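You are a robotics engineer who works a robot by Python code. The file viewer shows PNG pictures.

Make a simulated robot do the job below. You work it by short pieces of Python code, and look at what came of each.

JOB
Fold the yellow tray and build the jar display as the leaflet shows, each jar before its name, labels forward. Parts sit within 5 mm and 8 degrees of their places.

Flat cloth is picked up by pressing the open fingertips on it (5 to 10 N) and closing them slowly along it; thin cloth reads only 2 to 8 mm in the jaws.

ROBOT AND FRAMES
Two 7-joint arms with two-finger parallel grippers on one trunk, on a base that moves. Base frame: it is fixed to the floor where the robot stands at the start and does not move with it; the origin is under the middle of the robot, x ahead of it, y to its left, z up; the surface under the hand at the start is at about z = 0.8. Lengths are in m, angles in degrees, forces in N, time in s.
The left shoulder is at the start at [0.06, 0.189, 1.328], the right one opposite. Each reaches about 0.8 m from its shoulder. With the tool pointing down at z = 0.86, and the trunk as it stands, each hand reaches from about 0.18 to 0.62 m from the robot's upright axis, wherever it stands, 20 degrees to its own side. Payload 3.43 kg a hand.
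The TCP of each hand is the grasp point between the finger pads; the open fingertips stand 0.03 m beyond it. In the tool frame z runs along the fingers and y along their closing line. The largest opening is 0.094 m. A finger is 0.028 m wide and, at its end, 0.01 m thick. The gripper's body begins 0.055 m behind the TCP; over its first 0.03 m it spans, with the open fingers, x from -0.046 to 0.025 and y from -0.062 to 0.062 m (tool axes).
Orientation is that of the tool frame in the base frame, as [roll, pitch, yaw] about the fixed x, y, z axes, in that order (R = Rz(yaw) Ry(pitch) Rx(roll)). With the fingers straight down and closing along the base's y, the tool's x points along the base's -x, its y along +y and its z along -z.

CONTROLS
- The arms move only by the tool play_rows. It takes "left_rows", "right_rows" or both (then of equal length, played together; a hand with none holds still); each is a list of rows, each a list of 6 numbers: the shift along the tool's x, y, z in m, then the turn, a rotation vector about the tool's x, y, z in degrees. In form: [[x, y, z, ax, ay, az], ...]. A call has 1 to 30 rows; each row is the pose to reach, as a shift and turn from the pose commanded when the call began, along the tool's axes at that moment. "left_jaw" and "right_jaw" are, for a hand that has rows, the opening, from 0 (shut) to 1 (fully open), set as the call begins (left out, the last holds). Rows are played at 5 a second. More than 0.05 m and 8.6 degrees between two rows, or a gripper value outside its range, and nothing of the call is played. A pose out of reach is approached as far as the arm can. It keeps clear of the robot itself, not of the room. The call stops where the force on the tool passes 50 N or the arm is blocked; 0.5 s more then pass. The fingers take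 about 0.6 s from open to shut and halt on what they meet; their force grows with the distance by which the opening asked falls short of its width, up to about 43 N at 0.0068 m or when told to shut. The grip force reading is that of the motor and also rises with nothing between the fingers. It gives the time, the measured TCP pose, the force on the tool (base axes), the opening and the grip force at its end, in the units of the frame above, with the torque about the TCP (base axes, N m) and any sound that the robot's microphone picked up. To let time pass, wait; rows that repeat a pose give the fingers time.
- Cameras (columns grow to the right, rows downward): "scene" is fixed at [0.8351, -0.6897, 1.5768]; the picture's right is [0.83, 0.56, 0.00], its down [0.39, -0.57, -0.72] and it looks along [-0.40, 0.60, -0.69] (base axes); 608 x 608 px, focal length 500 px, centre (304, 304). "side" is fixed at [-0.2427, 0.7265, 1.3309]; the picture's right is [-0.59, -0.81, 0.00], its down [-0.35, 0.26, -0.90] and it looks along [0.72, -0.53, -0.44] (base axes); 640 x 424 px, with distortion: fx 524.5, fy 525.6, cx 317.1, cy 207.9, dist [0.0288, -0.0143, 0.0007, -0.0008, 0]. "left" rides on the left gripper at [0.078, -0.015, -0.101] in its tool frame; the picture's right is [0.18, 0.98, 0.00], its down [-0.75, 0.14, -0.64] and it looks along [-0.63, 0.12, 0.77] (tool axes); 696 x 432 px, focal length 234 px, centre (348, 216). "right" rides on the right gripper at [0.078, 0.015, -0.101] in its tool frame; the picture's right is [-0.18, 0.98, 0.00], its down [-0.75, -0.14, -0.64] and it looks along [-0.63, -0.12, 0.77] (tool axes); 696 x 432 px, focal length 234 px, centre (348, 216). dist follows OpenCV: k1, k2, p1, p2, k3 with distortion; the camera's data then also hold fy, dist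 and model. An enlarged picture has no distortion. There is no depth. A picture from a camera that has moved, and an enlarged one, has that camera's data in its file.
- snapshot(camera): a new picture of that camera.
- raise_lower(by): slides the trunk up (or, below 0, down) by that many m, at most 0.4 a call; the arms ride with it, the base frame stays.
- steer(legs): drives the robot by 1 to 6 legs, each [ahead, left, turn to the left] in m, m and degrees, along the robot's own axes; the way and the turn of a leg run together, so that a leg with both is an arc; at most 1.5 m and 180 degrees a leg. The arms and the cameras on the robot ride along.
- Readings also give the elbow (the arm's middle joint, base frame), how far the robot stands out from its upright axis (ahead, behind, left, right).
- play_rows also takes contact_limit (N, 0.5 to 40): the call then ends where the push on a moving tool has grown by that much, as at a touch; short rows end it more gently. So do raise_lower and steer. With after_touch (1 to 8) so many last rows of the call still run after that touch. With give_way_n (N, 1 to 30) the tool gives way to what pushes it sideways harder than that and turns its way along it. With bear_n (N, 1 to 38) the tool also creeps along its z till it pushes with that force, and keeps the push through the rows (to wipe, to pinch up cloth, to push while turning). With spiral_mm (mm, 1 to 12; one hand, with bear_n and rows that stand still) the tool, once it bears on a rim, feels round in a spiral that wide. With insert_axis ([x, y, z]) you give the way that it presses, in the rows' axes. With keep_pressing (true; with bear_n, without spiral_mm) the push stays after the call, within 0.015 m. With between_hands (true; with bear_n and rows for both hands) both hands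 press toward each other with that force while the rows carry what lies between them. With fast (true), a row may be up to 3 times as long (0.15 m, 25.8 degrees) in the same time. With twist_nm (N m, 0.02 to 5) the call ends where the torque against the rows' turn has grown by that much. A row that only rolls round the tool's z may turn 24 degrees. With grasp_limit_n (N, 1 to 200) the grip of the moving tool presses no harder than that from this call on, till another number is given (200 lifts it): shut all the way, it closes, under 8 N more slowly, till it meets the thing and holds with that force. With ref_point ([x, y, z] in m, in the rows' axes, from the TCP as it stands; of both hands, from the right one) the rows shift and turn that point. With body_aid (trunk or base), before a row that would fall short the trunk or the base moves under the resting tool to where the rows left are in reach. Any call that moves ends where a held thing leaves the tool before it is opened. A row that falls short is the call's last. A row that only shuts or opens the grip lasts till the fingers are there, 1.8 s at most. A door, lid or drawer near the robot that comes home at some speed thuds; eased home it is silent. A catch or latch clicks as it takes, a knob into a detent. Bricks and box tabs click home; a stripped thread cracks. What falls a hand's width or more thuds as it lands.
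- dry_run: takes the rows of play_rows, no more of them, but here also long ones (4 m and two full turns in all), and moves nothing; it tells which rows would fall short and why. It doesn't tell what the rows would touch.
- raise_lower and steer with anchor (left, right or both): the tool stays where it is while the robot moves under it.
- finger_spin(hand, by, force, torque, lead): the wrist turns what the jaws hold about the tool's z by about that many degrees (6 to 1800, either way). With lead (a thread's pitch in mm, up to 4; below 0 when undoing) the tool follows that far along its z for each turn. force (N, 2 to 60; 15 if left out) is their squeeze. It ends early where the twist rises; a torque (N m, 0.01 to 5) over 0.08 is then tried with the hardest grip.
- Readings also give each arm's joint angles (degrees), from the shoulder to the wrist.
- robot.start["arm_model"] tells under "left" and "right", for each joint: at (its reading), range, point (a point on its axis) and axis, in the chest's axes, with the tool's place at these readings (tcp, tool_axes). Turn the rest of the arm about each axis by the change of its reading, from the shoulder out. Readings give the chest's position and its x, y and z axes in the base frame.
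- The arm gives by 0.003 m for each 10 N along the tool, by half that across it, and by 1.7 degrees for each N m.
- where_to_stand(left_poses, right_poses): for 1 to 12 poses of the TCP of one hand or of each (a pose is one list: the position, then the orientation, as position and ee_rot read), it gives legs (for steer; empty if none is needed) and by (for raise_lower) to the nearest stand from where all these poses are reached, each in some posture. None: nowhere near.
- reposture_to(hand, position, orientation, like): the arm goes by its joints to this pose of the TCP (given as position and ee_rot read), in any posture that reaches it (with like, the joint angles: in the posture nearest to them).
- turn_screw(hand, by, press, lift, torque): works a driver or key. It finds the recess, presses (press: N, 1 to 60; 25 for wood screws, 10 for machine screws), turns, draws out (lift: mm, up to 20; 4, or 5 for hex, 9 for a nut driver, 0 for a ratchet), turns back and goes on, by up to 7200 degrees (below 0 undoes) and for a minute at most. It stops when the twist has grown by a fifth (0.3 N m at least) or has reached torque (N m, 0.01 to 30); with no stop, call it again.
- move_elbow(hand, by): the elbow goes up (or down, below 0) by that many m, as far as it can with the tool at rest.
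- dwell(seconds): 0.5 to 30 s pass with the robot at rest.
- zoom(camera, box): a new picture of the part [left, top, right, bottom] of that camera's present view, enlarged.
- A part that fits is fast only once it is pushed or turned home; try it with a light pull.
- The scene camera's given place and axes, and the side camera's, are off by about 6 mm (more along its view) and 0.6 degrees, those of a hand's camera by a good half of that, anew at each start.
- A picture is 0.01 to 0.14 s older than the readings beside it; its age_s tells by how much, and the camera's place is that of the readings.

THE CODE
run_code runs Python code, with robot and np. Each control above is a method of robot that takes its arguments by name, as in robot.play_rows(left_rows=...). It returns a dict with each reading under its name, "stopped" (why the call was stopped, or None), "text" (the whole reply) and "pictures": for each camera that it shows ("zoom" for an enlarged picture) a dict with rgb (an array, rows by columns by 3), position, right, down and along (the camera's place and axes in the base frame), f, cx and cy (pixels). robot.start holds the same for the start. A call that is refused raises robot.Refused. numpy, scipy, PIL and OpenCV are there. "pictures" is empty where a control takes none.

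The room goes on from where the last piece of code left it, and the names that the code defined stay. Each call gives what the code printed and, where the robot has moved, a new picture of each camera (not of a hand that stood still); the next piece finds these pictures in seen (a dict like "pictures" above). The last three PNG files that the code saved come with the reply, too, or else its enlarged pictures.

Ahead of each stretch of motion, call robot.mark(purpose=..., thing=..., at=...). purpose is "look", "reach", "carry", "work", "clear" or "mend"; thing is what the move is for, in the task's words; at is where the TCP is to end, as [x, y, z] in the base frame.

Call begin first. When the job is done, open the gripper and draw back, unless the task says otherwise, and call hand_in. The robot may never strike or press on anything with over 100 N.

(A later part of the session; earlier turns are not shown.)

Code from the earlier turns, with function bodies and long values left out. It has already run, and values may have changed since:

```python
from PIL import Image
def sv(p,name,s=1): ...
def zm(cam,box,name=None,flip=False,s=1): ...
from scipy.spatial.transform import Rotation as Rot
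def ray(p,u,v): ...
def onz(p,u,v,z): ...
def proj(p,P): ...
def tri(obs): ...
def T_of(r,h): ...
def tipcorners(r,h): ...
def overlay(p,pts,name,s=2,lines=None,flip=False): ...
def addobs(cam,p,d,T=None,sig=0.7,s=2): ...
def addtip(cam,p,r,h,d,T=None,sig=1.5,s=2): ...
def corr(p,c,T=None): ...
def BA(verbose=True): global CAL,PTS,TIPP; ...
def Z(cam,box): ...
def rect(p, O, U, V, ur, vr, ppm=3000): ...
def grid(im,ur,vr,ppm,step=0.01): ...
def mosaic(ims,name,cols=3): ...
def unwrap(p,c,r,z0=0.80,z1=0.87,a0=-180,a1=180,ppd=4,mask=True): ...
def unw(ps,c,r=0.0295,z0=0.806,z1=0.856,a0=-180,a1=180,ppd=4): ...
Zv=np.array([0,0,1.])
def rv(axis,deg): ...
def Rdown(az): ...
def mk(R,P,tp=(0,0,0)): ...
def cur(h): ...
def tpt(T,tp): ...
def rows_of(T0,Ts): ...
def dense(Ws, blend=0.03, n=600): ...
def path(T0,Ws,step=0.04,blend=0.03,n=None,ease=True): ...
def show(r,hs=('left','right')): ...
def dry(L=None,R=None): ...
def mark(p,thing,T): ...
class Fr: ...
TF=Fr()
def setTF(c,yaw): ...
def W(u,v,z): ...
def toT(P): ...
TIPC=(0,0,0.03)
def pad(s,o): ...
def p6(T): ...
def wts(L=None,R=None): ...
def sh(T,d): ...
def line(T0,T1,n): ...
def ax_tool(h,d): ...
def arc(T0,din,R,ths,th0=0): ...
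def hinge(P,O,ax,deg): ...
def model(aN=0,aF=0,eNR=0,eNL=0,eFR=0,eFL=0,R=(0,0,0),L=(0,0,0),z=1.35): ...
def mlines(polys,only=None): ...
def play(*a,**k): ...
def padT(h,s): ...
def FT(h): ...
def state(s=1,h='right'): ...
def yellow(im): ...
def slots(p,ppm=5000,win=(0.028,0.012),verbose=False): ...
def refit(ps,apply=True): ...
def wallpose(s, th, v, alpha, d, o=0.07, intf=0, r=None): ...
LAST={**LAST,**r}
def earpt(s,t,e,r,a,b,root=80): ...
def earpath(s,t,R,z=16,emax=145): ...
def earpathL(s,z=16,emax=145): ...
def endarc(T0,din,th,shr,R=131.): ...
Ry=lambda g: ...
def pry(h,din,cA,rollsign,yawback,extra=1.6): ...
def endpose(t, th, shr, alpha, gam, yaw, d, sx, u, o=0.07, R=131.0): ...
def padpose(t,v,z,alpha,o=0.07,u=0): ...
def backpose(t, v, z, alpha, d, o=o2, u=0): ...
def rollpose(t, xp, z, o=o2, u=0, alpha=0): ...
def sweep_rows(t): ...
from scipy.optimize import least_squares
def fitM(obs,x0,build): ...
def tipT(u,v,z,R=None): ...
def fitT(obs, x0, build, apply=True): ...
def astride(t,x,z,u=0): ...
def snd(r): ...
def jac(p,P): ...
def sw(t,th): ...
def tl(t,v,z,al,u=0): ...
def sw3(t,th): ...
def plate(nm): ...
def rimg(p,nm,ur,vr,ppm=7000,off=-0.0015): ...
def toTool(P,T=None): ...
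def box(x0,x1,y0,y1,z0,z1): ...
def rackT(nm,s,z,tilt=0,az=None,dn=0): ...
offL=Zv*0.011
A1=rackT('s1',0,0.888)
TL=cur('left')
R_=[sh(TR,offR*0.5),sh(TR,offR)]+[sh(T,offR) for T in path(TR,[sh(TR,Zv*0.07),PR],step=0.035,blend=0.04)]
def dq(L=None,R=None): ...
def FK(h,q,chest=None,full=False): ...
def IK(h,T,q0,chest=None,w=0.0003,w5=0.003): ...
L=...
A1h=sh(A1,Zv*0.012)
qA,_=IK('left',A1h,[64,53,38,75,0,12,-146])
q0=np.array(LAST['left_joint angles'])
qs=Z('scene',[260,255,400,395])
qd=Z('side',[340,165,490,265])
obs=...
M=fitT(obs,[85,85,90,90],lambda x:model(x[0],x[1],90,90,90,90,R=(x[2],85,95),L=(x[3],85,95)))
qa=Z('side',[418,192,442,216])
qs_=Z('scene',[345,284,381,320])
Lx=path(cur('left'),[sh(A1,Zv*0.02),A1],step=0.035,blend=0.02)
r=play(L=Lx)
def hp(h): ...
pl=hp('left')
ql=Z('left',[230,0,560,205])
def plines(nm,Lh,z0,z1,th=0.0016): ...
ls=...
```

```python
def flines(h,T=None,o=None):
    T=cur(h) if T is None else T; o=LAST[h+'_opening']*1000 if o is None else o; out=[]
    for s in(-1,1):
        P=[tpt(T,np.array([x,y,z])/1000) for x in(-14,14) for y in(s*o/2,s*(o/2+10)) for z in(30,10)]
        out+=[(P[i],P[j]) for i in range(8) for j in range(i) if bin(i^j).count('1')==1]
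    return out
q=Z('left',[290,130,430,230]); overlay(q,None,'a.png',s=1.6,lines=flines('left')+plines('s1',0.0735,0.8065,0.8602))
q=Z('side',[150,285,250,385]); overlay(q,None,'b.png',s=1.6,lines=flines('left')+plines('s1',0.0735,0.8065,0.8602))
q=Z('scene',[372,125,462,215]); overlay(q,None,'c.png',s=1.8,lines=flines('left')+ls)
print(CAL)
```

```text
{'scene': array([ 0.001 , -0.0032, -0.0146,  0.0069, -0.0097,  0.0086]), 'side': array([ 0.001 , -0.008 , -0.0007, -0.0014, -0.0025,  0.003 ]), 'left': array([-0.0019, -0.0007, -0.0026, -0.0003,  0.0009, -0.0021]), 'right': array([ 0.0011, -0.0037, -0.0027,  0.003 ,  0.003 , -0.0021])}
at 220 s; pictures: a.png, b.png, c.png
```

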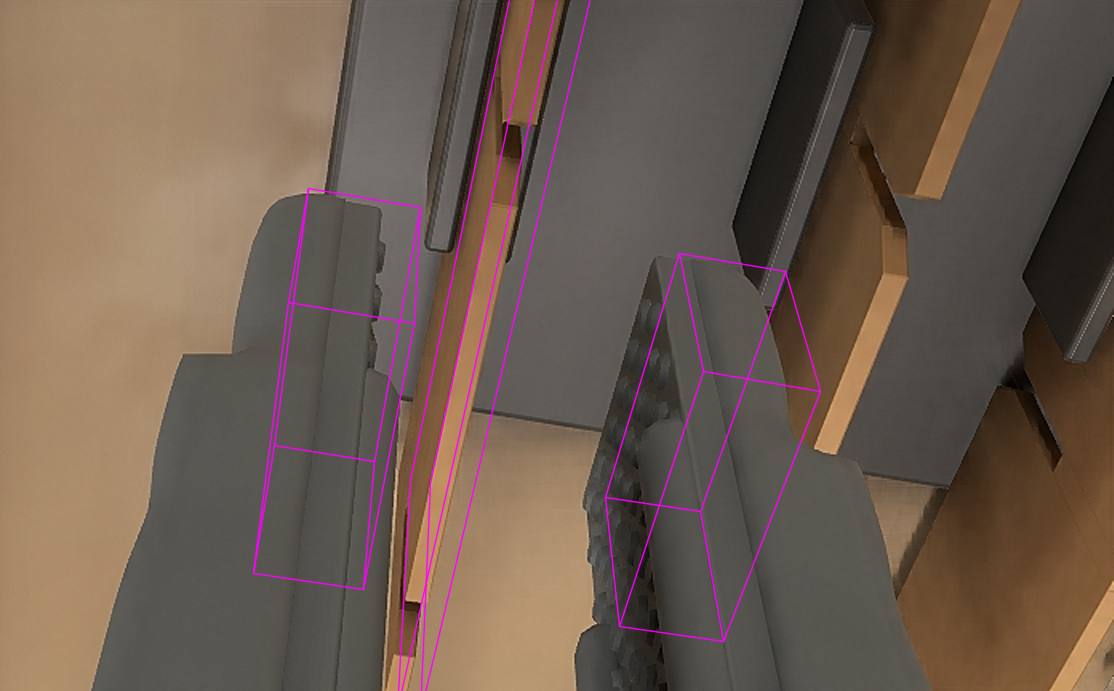

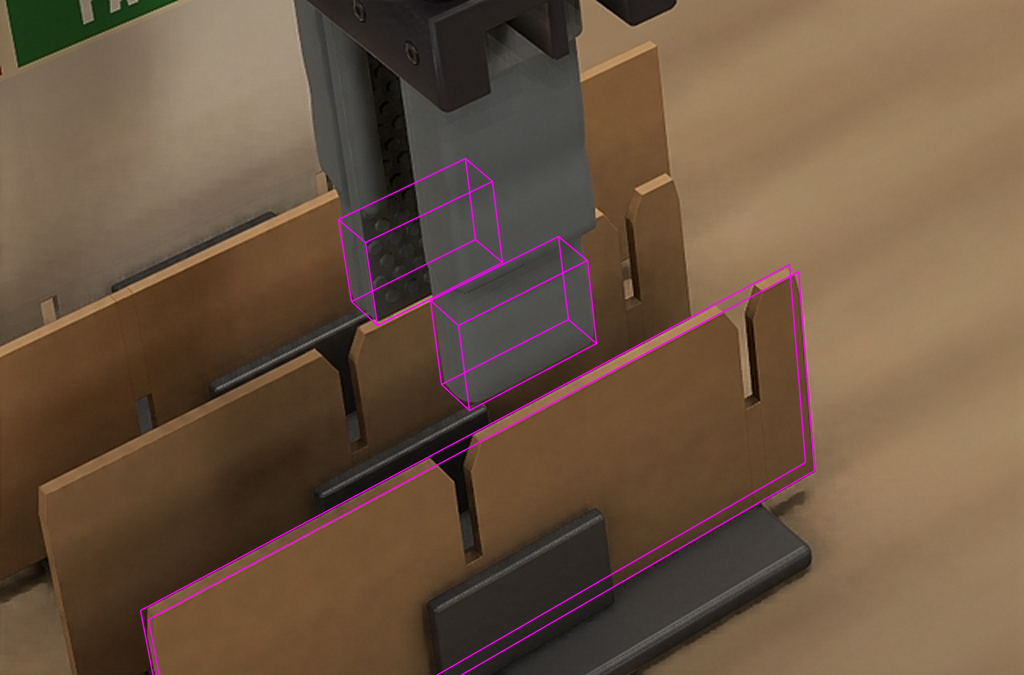

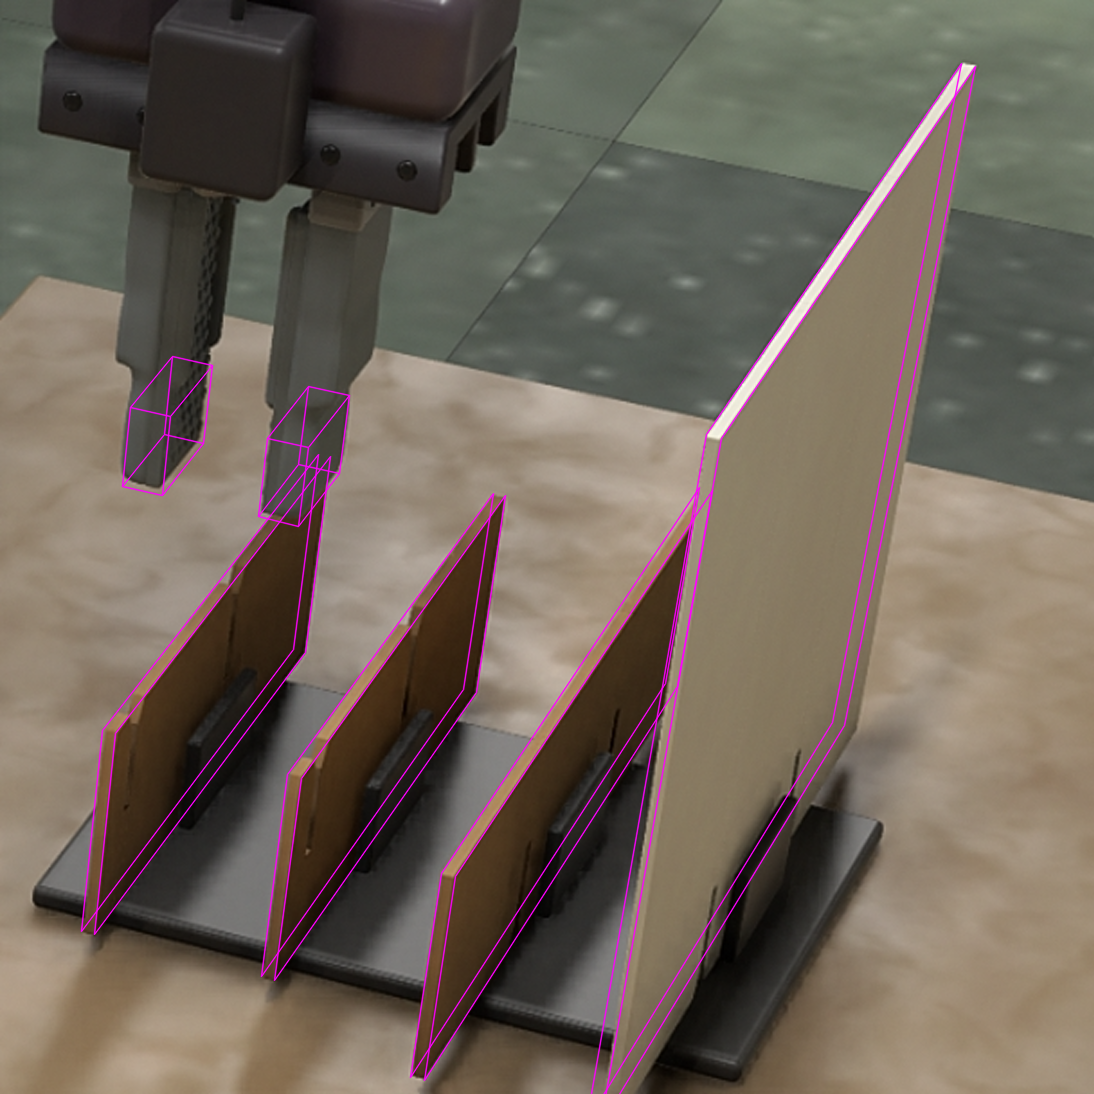

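```python
qA_=zm('left',[290,130,430,230]); qB_=zm('left',[230,0,560,205]); pF_=robot.snapshot(camera='left')['pictures']['left']
def pp(nm,s,dn,z): c,d,n,L=plate(nm); return c*[1,1,0]+d*s/1000+n*dn/1000+Zv*z
Tl=cur('left'); o=LAST['left_opening']*1000/2+0.7
tp_=lambda x,y,z: tpt(Tl,np.array([x,y,z])/1000)
k=1.6; zt=0.8602
O=[(qA_,tp_(14,-o,30),(381/k,207/k),2),(qA_,tp_(14,o,30),(657/k,256/k),2),
 (qA_,pp('s1',-13.2,0,zt),(520/k,123/k),1),(qA_,pp('s1',-2.6,0,zt),(504/k,205/k),1),(qA_,pp('s1',54.1,0,zt),(413/k,602/k),1),
 (qB_,pp('s2',-13.2,0,zt),(770/2,668/2),2),(qB_,pp('s2',-2.6,0,zt),(754/2,714/2),2),(qB_,pp('l',-98.3,0,zt),(1348/2,126/2),2),(qB_,pp('s1',-72.4,0,zt),(618/2,209/2),2),(qB_,pp('s2',-72.4,0,zt),(928/2,278/2),2),
 (qB_,pp('h',-33.5,1.4,0.8338),(1208/2,587/2),1),(pF_,tp_(25,-45.5,-55),(213,243),2),(pF_,tp_(25,45.5,-55),(499,277),2)]
def res(x): return np.r_[np.concatenate([(proj(corr(p,x),np.array([P]))[0]-uv)*w for p,P,uv,w in O]),x[:3]/0.003,x[3:]/0.006]
s=least_squares(res,CAL['left']); print(s.x.round(4),res(s.x).round(0),res(CAL['left']).round(0))
```

```text
[ 0.0005 -0.0014 -0.0033 -0.0049  0.0039 -0.001 ] [ 0.  1. -3. -1. -2. -1. -4.  5. -1.  1.  4. -0. -1.  6.  1. -3. -1. -5.  3.  2.  2.  2.  7. -3. -2. -2.  0. -0. -1. -1.  1. -0.] [40. -1. 37. -2. 16. -2. 13.  5. 13.  3. 22. -0. 16.  7. 27. -6. 21. -7. 25. -0. 12.  2. 23. -5. 17. -2. -1. -0. -1. -0.  0. -0.]
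at 220 s; pictures: 497_zoom.png, 498_zoom.png
```

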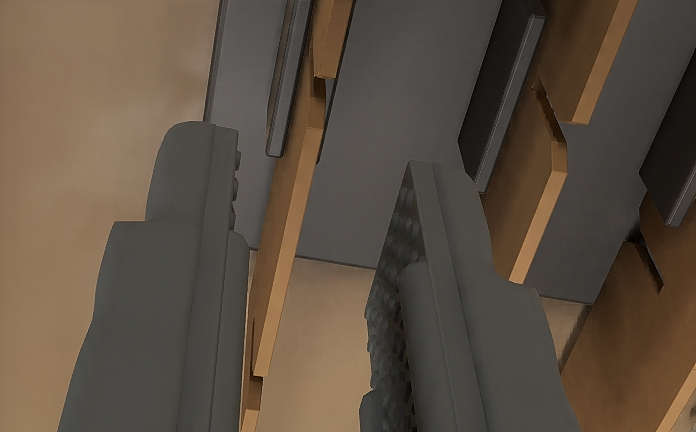

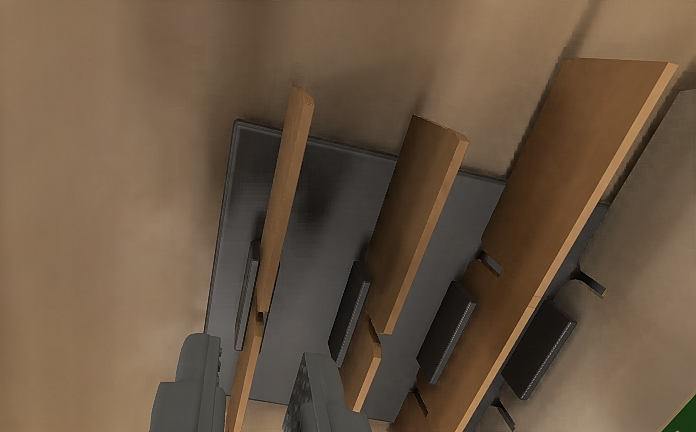

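```python
CAL['left']=s.x
G=rackT('s1',3,0.841)
mark('reach','first short divider',G)
r=play(L=path(cur('left'),[G],n=4)); 
r=play(L=[G],lj=0.0,grasp_limit_n=25); snd(r)
ql=Z('left',[280,20,450,240]); qd=Z('side',[135,300,265,415])
```

```text
t 221.7 stopped: None
 left pos [0.3007, 0.5247, 0.8725] rot [-179.9, -0.1, 96.9] F [-0.9, 0.0, -0.4] M [0.01, 0.03, -0.01] open 0.0238 grip 0.1 
  left joints allow a turn about the tool's z of: [20.0, -320.0]
t 223.5 stopped: None
 left pos [0.3007, 0.5258, 0.8709] rot [179.9, 0.4, 96.6] F [-0.2, 0.5, -0.6] M [0.01, -0.01, 0.0] open 0.0023 grip 26.8 
  left joints allow a turn about the tool's z of: [20.0, -320.0]
extra: []
at 224 s; pictures: scene, left, side, 502_zoom.png, 503_zoom.png
```

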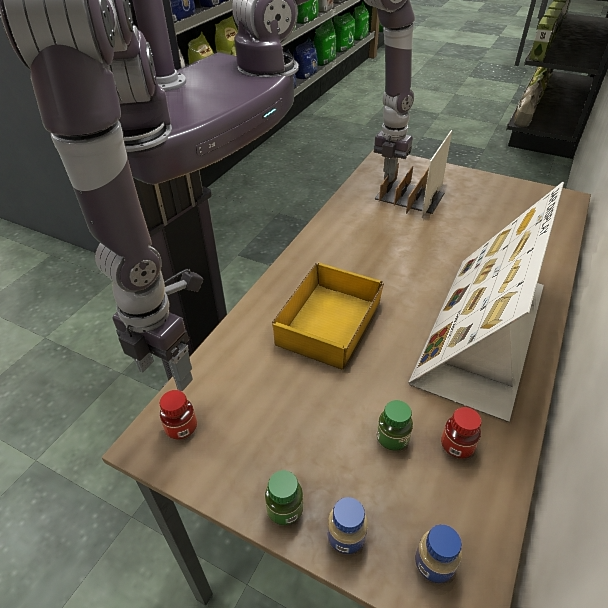

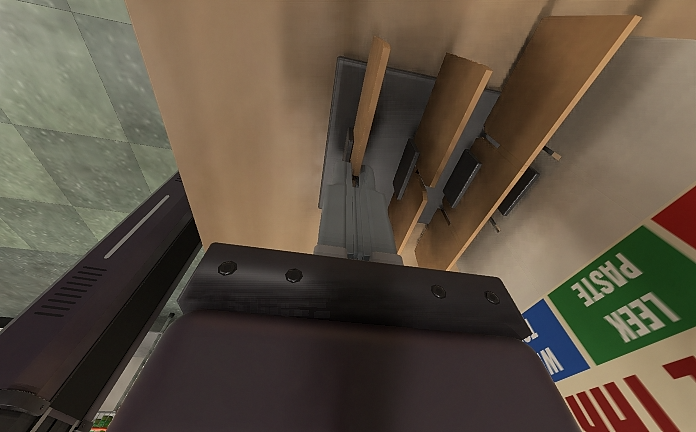

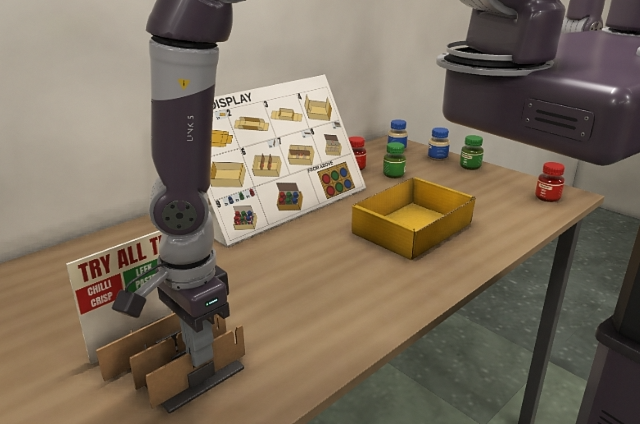

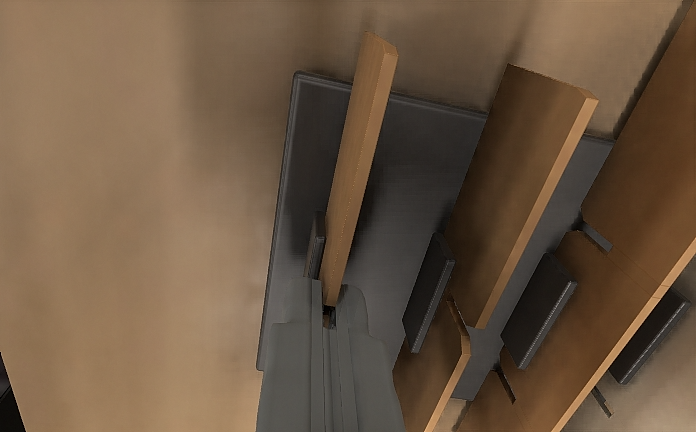

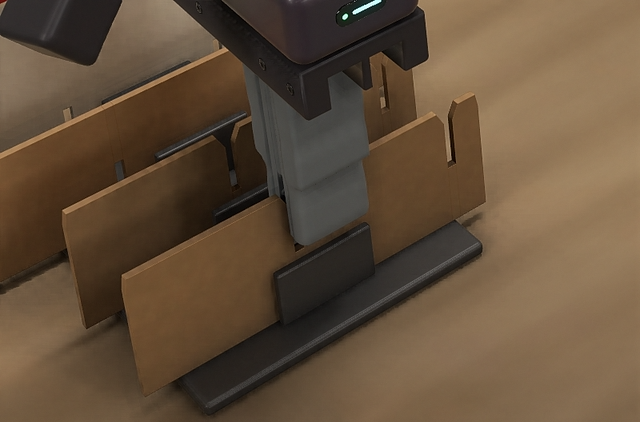

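```python
def plateT(nm):
    c,d,n,L=plate(nm); T=np.eye(4); T[:3,0]=d; T[:3,1]=np.cross(Zv,d); T[:3,2]=Zv; T[:3,3]=c*[1,1,0]+Zv*0.8065; return T
def trayT(u,v,z,rot=0):
    T=np.eye(4); T[:3,:3]=rv(Zv,rot)@np.c_[TF.U,TF.V,Zv]; T[:3,3]=W(u,v,z); return T
def grab(nm):
    # plate in the tool's frame; it lies flat between the pads
    H=np.linalg.inv(cur('left'))@plateT(nm)
    y=np.array([0,np.sign(H[1,1]),0.]); x=H[:3,0]-y*(H[:3,0]@y); x/=np.linalg.norm(x)
    H[:3,:3]=np.c_[x,y,np.cross(x,y)]; H[1,3]=0; return H
H1=grab('s1'); print(H1.round(4))
def hand(Tp,H): return Tp@np.linalg.inv(H)
T0=cur('left'); P1=hand(trayT(0,-33.5,45),H1)
L=[sh(T0,Zv*d) for d in(0.004,0.014,0.03)]
L+=path(L[-1],[sh(T0,Zv*0.085),mk(Rdown(140),(0.35,0.30,0.945),TIPC),hand(trayT(0,-33.5,95),H1),P1],step=0.038,blend=0.035,ease=True)
print(len(L),dq(L=L+[hand(trayT(0,-33.5,2.7),H1)]))
for T in L: print(toT((T@H1)[:3,3]),end=' ')
```

```text
[[-1.      0.     -0.007   0.0033]
 [ 0.      1.      0.      0.    ]
 [ 0.007   0.     -1.      0.0644]
 [ 0.      0.      0.      1.    ]]
25 every row is in reach
[-63.7 576.8  10.5] [-63.7 576.8  20.5] [-63.7 576.8  36.5] [-63.7 576.8  51.3] [-63.6 574.6  78.1] [-62.3 553.6  93.4] [-60.3 520.2  96.2] [-58.3 486.7  99. ] [-56.2 453.2 101.8] [-54.2 419.7 104.5] [-52.2 386.1 107.3] [-49.8 352.5 109.4] [-46.  317.1 109.4] [-41.3 280.7 107.9] [-36.6 244.3 106.4] [-31.9 207.9 104.9] [-27.1 171.5 103.4] [-22.3 135.1 101.9] [-17.6  98.7 100.4] [-12.7  62.3  98.9] [-7.9 25.9 97.4] [ -3.1 -10.5  95.9] [ -0.2 -32.2  80.2] [  0.  -33.5  56.1] [  0.  -33.5  45. ]
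at 224 s; pictures: scene, side
```

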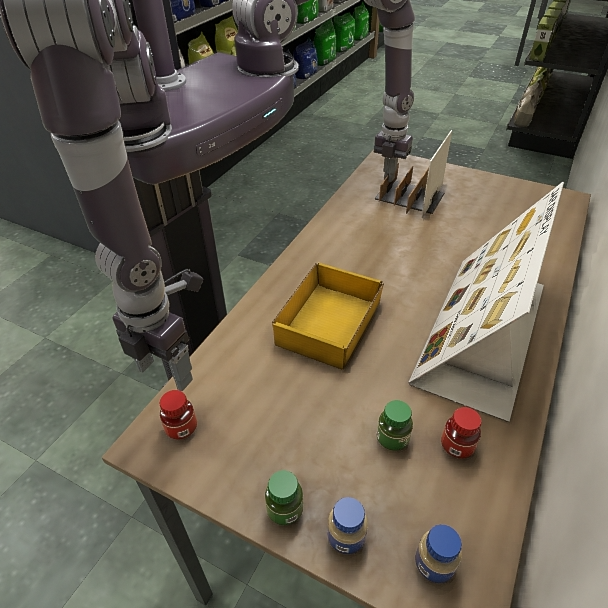

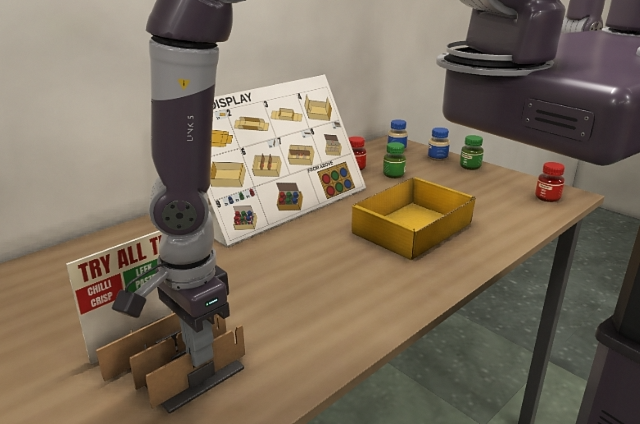

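```python
mark('carry','first short divider',hand(trayT(0,-33.5,2.7),H1))
r=play(L=L[:3]); F=np.array(LAST['left_wrist_force'])
if np.linalg.norm(F)<2.0:
    r=play(L=L[3:]); snd(r); print(LAST['left_joint angles'])
def dlines(Tp,kind='s',th=1.6):
    if kind=='s': prof=[(-73.5,0),(-73.5,47.7),(-72.4,53.7),(-13.2,53.7),(-9.8,47.7),(-9.8,26.2),(-6,26.2),(-6,47.7),(-2.6,53.7),(54.1,53.7),(57.5,47.7),(57.5,26.2),(61.3,26.2),(61.3,47.7),(64.7,53.7),(72.4,53.7),(73.5,47.7),(73.5,0)]
    else:
        Hh=53.7 if kind=='l' else 169.5
        prof=[(-97.1,0),(-98.3,6),(-98.3,Hh),(98.3,Hh),(98.3,6),(97.1,0),(38.8,0),(35.4,6),(35.4,27.3),(31.6,27.3),(31.6,6),(28.2,0),(-28.2,0),(-31.6,6),(-31.6,27.3),(-35.4,27.3),(-35.4,6),(-38.8,0)]
    out=[]
    for s in(-th,th):
        P=[tpt(Tp,np.array([a,s,z])/1000) for a,z in prof]; out+=[(P[i],P[(i+1)%len(P)]) for i in range(len(P))]
    return out
Tp=cur('left')@H1; print(toT(Tp[:3,3]))
MT=lambda: mlines(model(85.5,85.5,90,90,90,90,R=(88.6,85,95),L=(89.5,85,95)),['N','F','mL','mR'])
qs=Z('scene',[265,250,395,380]); qd=Z('side',[370,150,490,250]); ql=Z('left',[180,0,520,260])
overlay(qs,None,'a.png',s=1.8,lines=dlines(Tp)+MT());overlay(qd,None,'b.png',s=1.8,lines=dlines(Tp)+MT());overlay(ql,None,'c.png',s=1.8,lines=dlines(Tp)+MT())
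```

```text
t 224.6 stopped: None
 left pos [0.3016, 0.5262, 0.8993] rot [179.9, 0.4, 96.6] F [-0.6, 1.0, 0.3] M [0.02, -0.01, 0.02] open 0.0023 grip 26.6 
  left joints allow a turn about the tool's z of: [20.0, -320.0]
t 230.6 stopped: None
 left pos [0.4535, -0.0667, 0.9075] rot [179.7, 0.5, -171.7] F [0.4, -1.4, 0.1] M [-0.04, -0.01, -0.04] open 0.0023 grip 26.7 
  left joints allow a turn about the tool's z of: [220.0, -120.0]
extra: []
[-39.5, 69.3, 12.3, 86.3, -2.8, 11.9, 50.5]
[ -0.5 -34.   43.1]
at 231 s; pictures: scene, left, side, a.png, b.png, c.png
```

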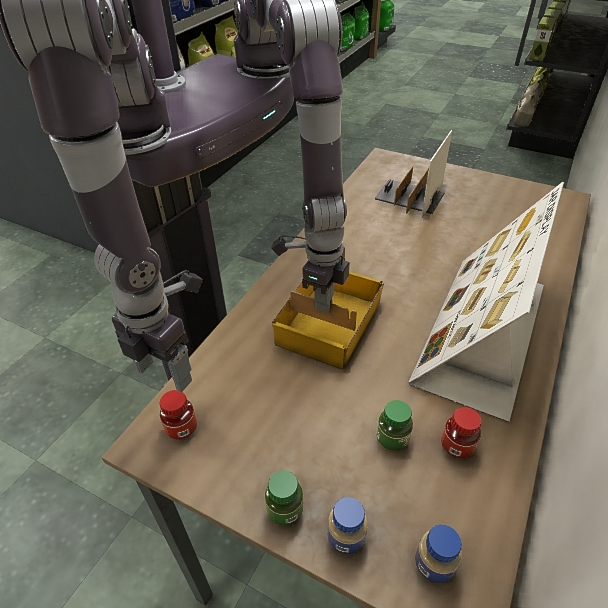

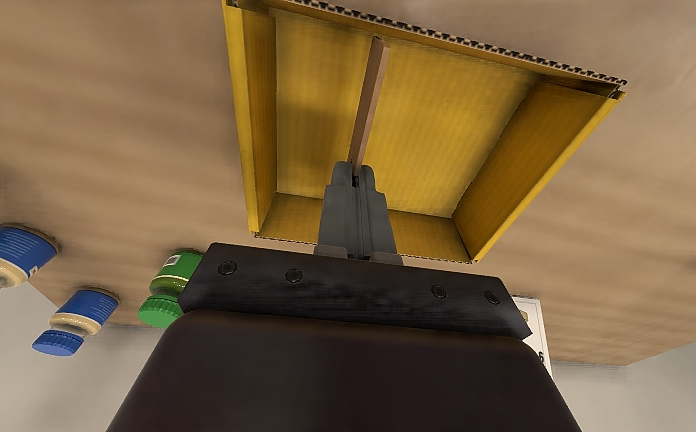

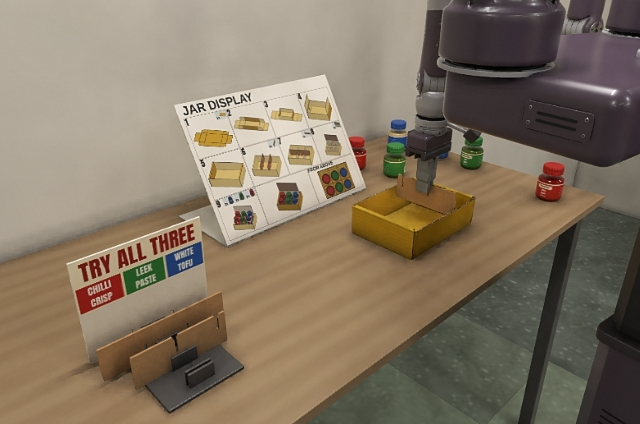

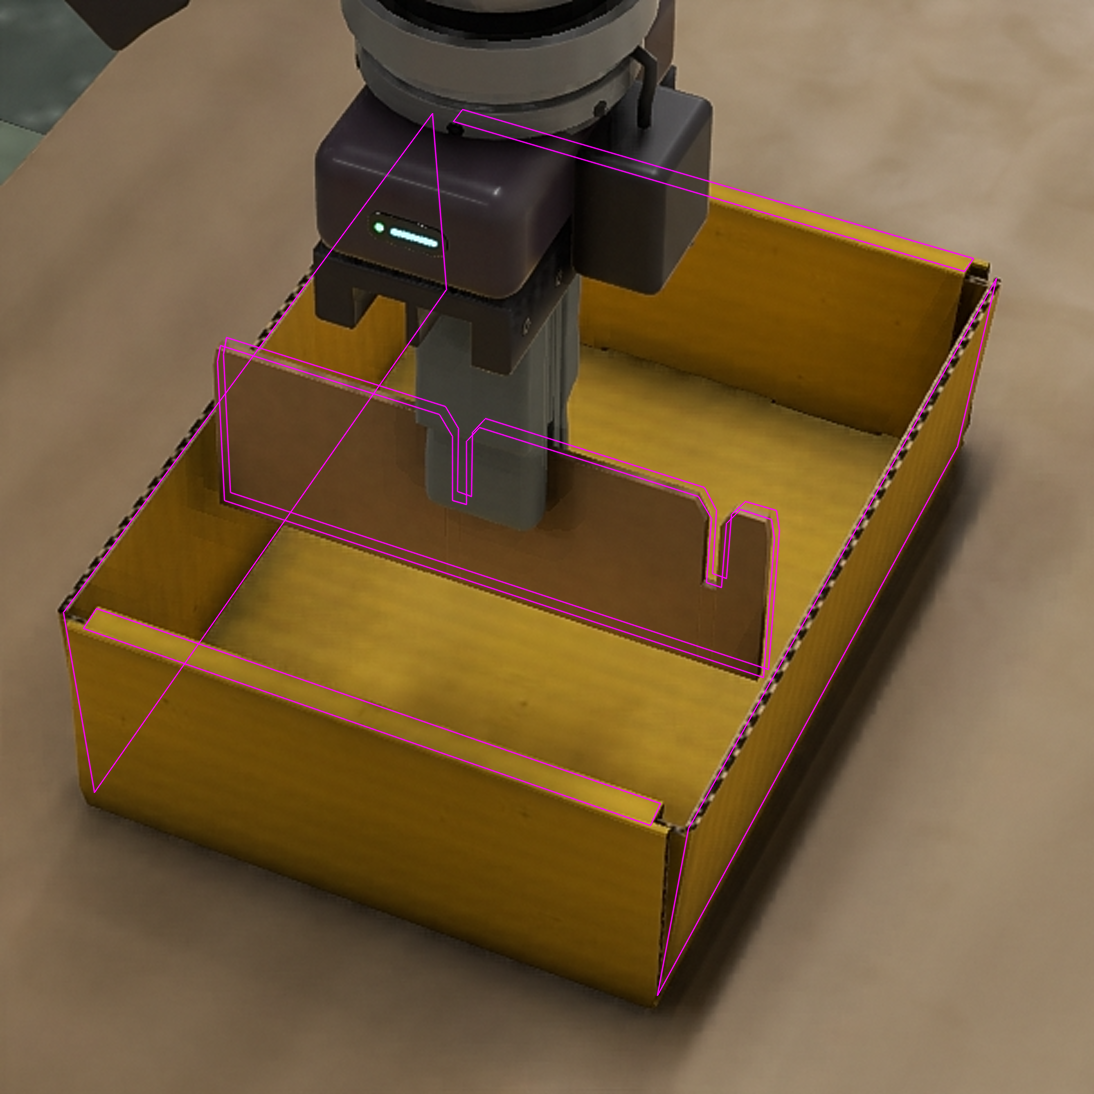

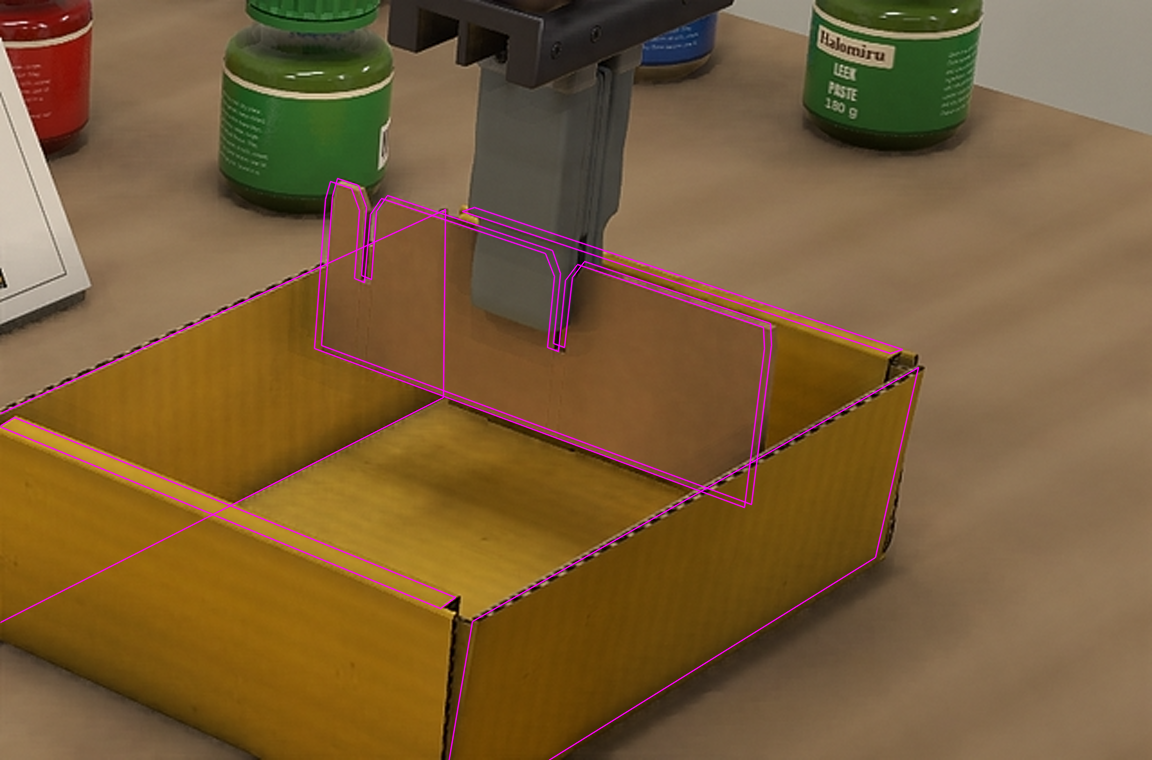

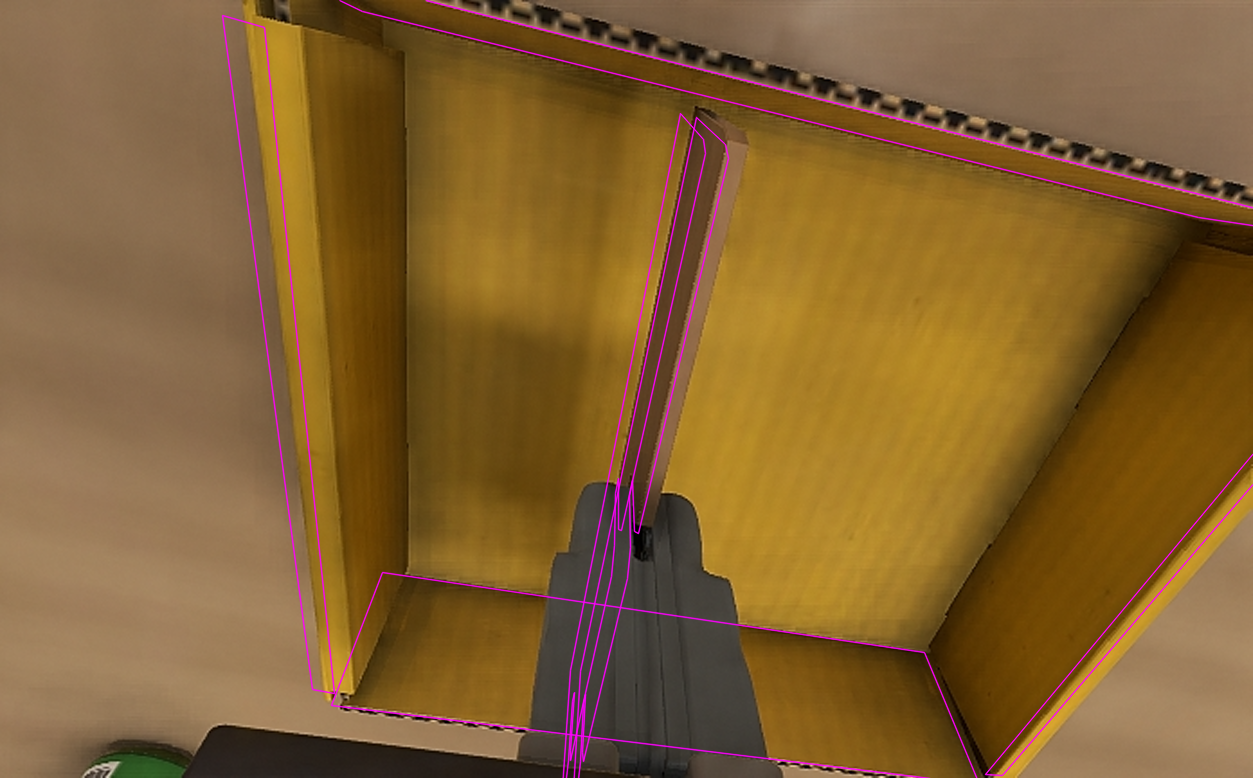

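```python
sn=robot.snapshot(camera='left'); print([k for k in sn]); print(sn['text'][:600])
p=sn['pictures']['left']; print({k:v for k,v in p.items() if k!='rgb'})
def camtool(p,T): 
    Ti=np.linalg.inv(T); return ((Ti@np.r_[p['position'],1])[:3]*1000).round(1),(Ti[:3,:3]@np.array(p['along'])).round(4),(Ti[:3,:3]@np.array(p['right'])).round(4)
print(camtool(p,cur('left'))); print(camtool(pF_,Tl)); print(camtool(qA_,Tl)); print(camtool(zm('left',[290,130,430,230]),cur('left')))
print(camtool(seen['left'],cur('left')))
```

```text
['stopped', 'text', 'taken', 'pictures']
taken
{'position': array([ 0.3758, -0.0937,  1.0087]), 'right': array([-0.3238,  0.9461,  0.0049]), 'down': array([0.7201, 0.2431, 0.6499]), 'along': array([ 0.6136,  0.214 , -0.7601]), 'f': 233.9, 'cx': 348.0, 'cy': 216.0, 'age_s': 0.122}
(array([  79.9,  -15. , -102. ]), array([-0.6314,  0.1192,  0.7663]), array([ 0.1838,  0.983 , -0.0014]))
(array([  78. ,  -17.2, -100.7]), array([-0.6313,  0.118 ,  0.7664]), array([0.1846, 0.9829, 0.0007]))
(array([  78. ,  -17.2, -100.7]), array([-0.6313,  0.118 ,  0.7664]), array([0.1846, 0.9829, 0.0007]))
(array([  79.9,  -15. , -102. ]), array([-0.6314,  0.1192,  0.7663]), array([ 0.1838,  0.983 , -0.0014]))
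(array([  79.9,  -15. , -102. ]), array([-0.6314,  0.1192,  0.7663]), array([ 0.1838,  0.983 , -0.0014]))
at 231 s; pictures: 514_zoom.png
```

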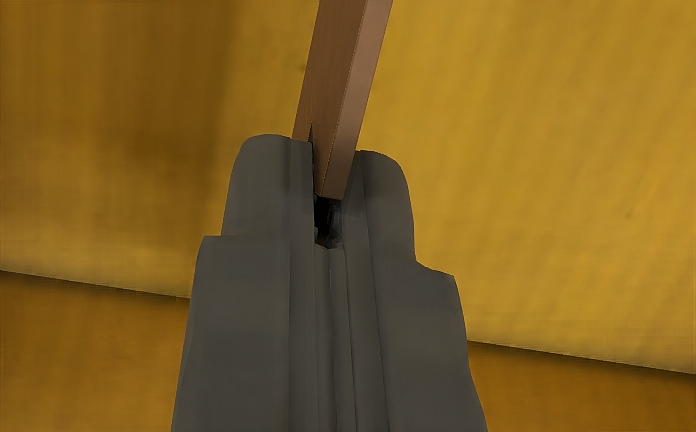

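```python
def camT(p):
    T=np.eye(4); M=np.c_[p['right'],p['down'],p['along']]; U_,_,Vt=np.linalg.svd(M); T[:3,:3]=U_@Vt; T[:3,3]=p['position']; return T
HE={'left':np.linalg.inv(Tl)@camT(corr(pF_,CAL['left']))}
print(HE['left'].round(4))
def hcam(p,h,T):
    q=dict(p); C=T@HE[h]; q['position']=C[:3,3]; q['right'],q['down'],q['along']=C[:3,:3].T; return q
def setcur(h,T):
    LAST[h+'_position']=[float(x) for x in T[:3,3]]; LAST[h+'_ee_rot']=[float(x) for x in Rot.from_matrix(T[:3,:3]).as_euler('xyz',degrees=True)]
def trlines():
    o=[]
    def ln(*P): 
        for a,b in zip(P[:-1],P[1:]): o.append((W(*a),W(*b)))
    for t in(-1,1):
        ln((-70.5,t*99.3,4),(70.5,t*99.3,4)); ln((-73.3,t*100.6,66),(73.3,t*100.6,66)); ln((-77.5,t*109.8,65.3),(77.5,t*109.8,65.3))
        ln((t*79.9,-105.5,63.7),(t*79.9,105.5,63.7)); ln((t*82.5,-105.5,63.4),(t*82.5,105.5,63.4)); ln((t*75,-104,2.7),(t*75,104,2.7))
    return o
qz=zm('left',[200,0,660,285]); q=hcam(qz,'left',cur('left'))
overlay(q,None,'c.png',s=2,lines=dlines(cur('left')@H1)+trlines())
overlay(qs,None,'a.png',s=1.8,lines=trlines());overlay(qd,None,'b.png',s=1.8,lines=trlines())
```

```text
[[ 0.1878 -0.7499 -0.6343  0.0812]
 [ 0.9822  0.1424  0.1225 -0.0172]
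 [-0.0015 -0.6461  0.7633 -0.1024]
 [ 0.      0.      0.      1.    ]]
at 231 s; pictures: c.png, a.png, b.png
```

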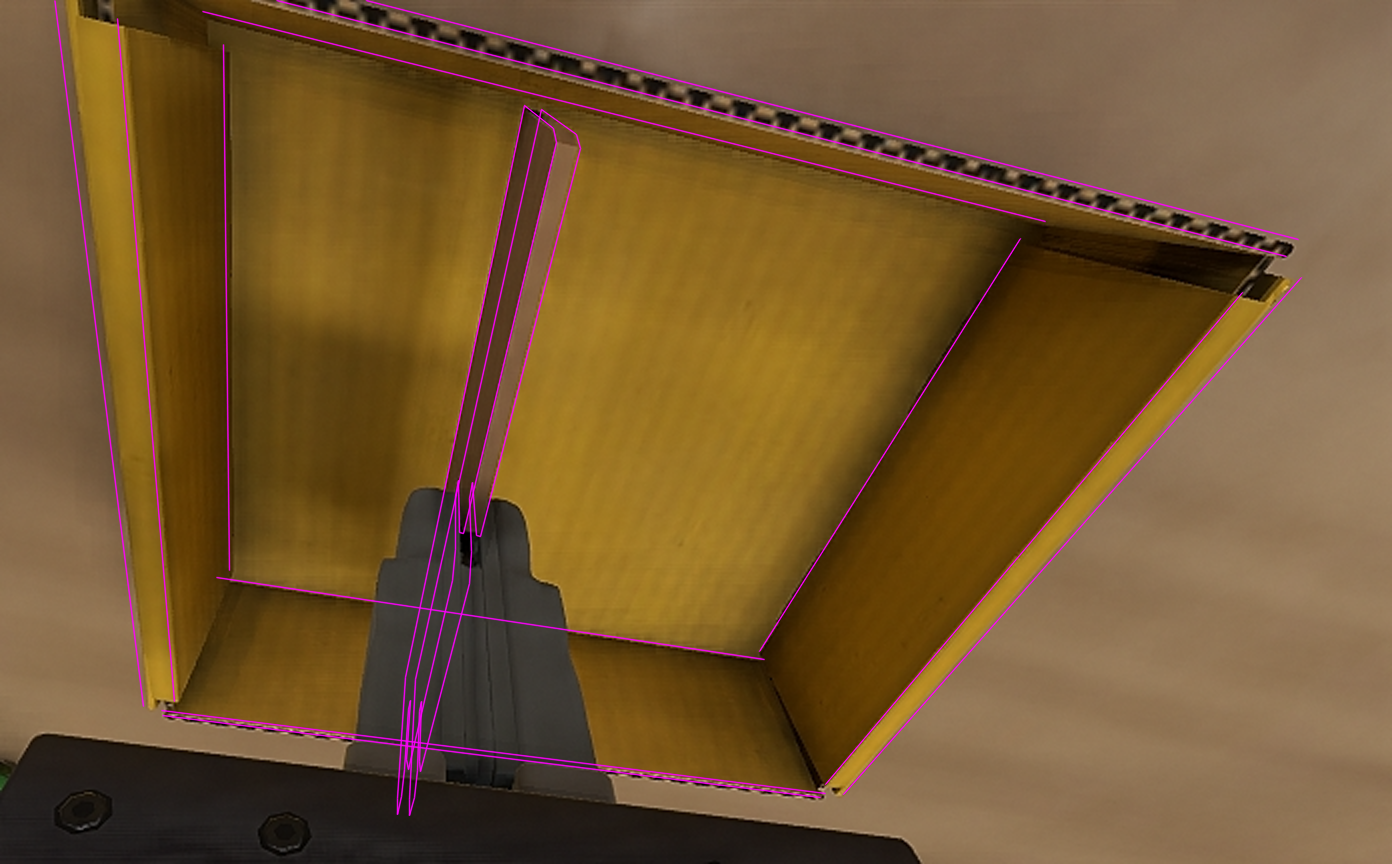

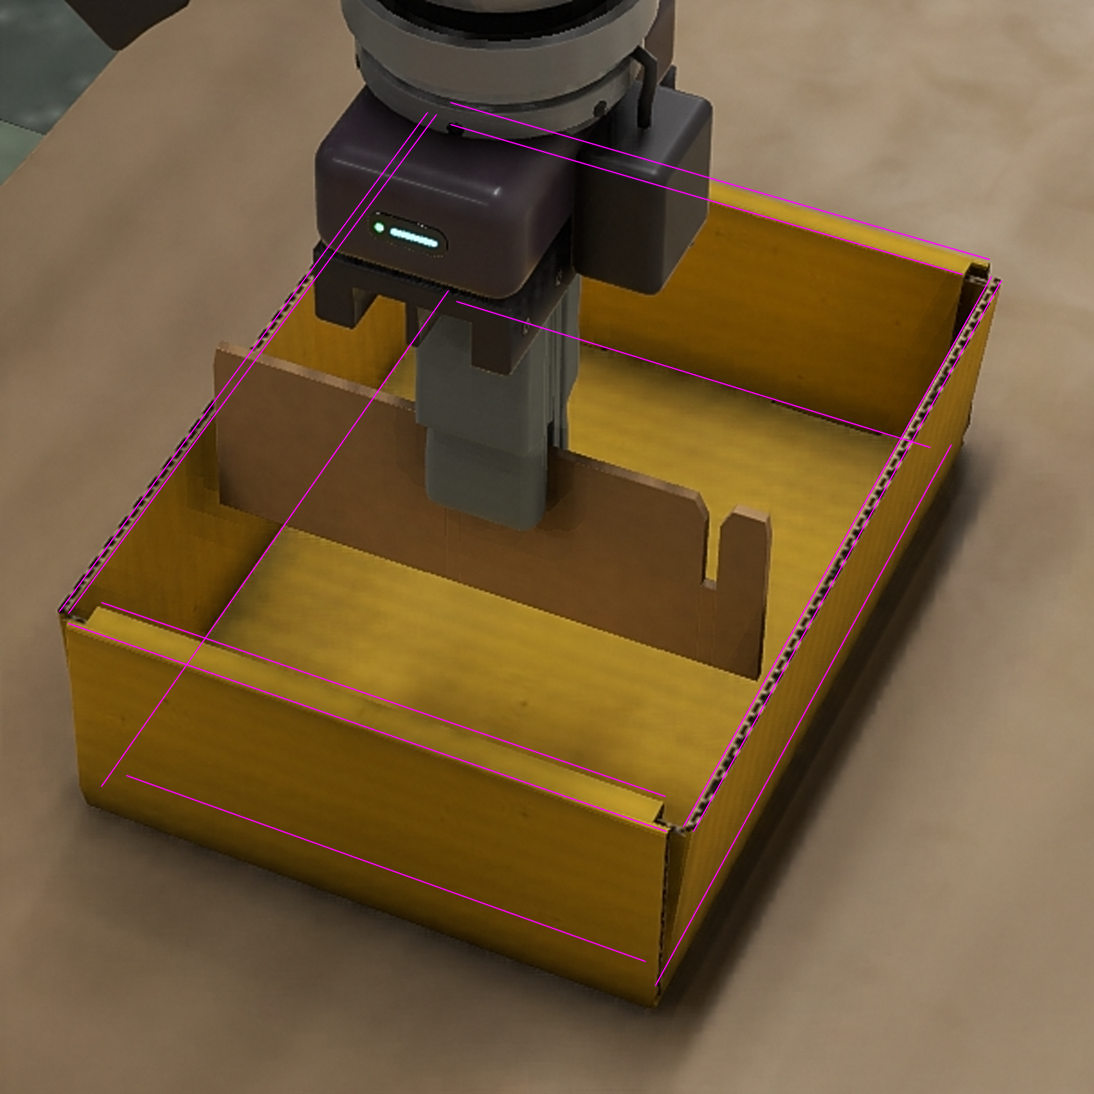

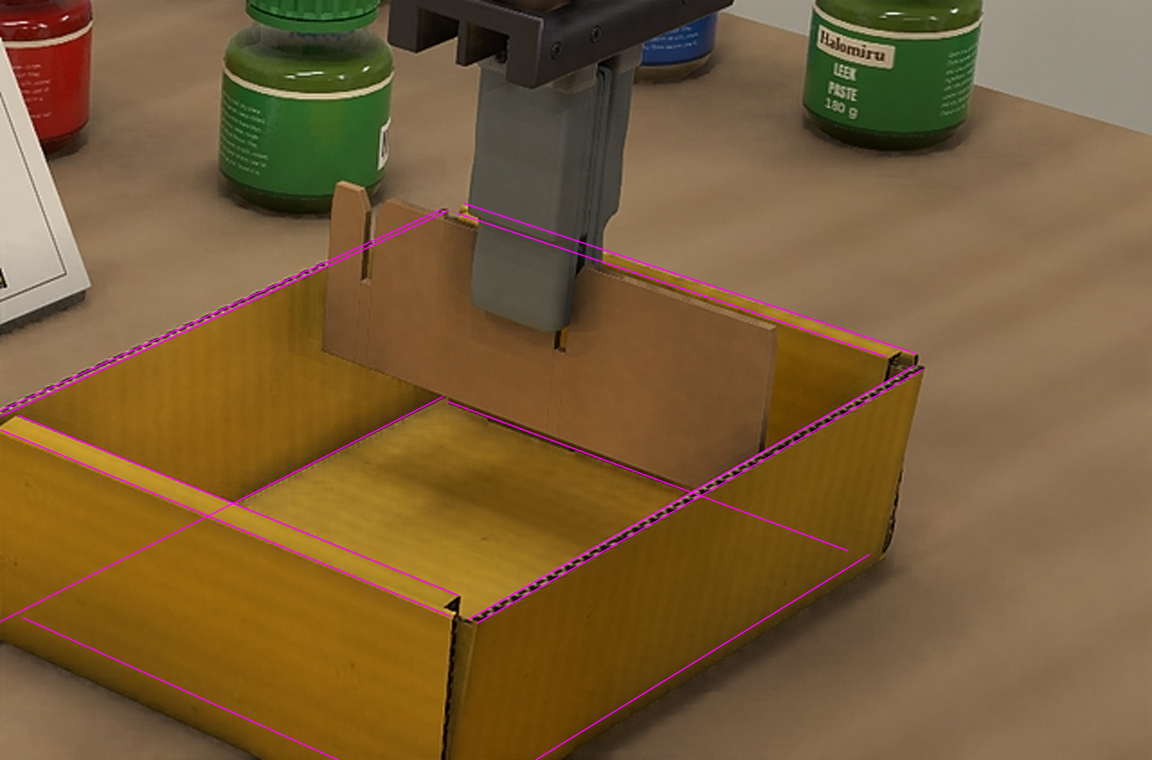

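```python
setcur('left',sh(cur('left'),(-1.0*TF.U-0.6*TF.V)/1000))
L=[hand(trayT(0,-33.5,z),H1) for z in(38,26,15,9,7)]
r=play(L=L,quiet=True); Tc=L[-1]
print(toT((cur('left')@H1)[:3,3]),FT('left'))
setcur('left',Tc)
L=[hand(trayT(0,-33.5,z),H1) for z in np.arange(6,-1.6,-1.0)]
r=play(L=L,contact_limit=3); snd(r)
Tp=cur('left')@H1; print(toT(Tp[:3,3]),FT('left'))
qz=zm('left',[160,0,696,333]); q=hcam(qz,'left',cur('left'))
overlay(q,None,'c.png',s=2,lines=dlines(Tp)+trlines())
qs=Z('scene',[265,250,395,380]); overlay(qs,None,'a.png',s=1.8,lines=dlines(trayT(0,-33.5,2.7)))
```

```text
[  2.2 -32.6   6.8] [ 0.2  0.2 -0.6]
t 233.7 stopped: stopped in row 7 (left hand): the force on the tool changed by as much as was asked; the commanded pose now lies on the row's line, as far along as the tool got
 left pos [0.456, -0.0644, 0.8677] rot [-180.0, 0.4, -171.7] F [0.0, 0.1, -0.1] M [-0.01, 0.0, 0.0] open 0.0023 grip 26.6 
  left joints allow a turn about the tool's z of: [220.0, -120.0] | stopped in row 7 (left hand): the force on the tool changed by as much as was asked; the commanded pose now lies on the row's line, as far along as the tool got
extra: ["stopped in row 7 (left hand): the force on the tool changed by as much as was asked; the commanded pose now lies on the row's line, as far along as the tool got"]
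[  2.2 -32.4   3.3] [ 0.   0.1 -0.1]
at 234 s; pictures: scene, left, side, c.png, a.png
```

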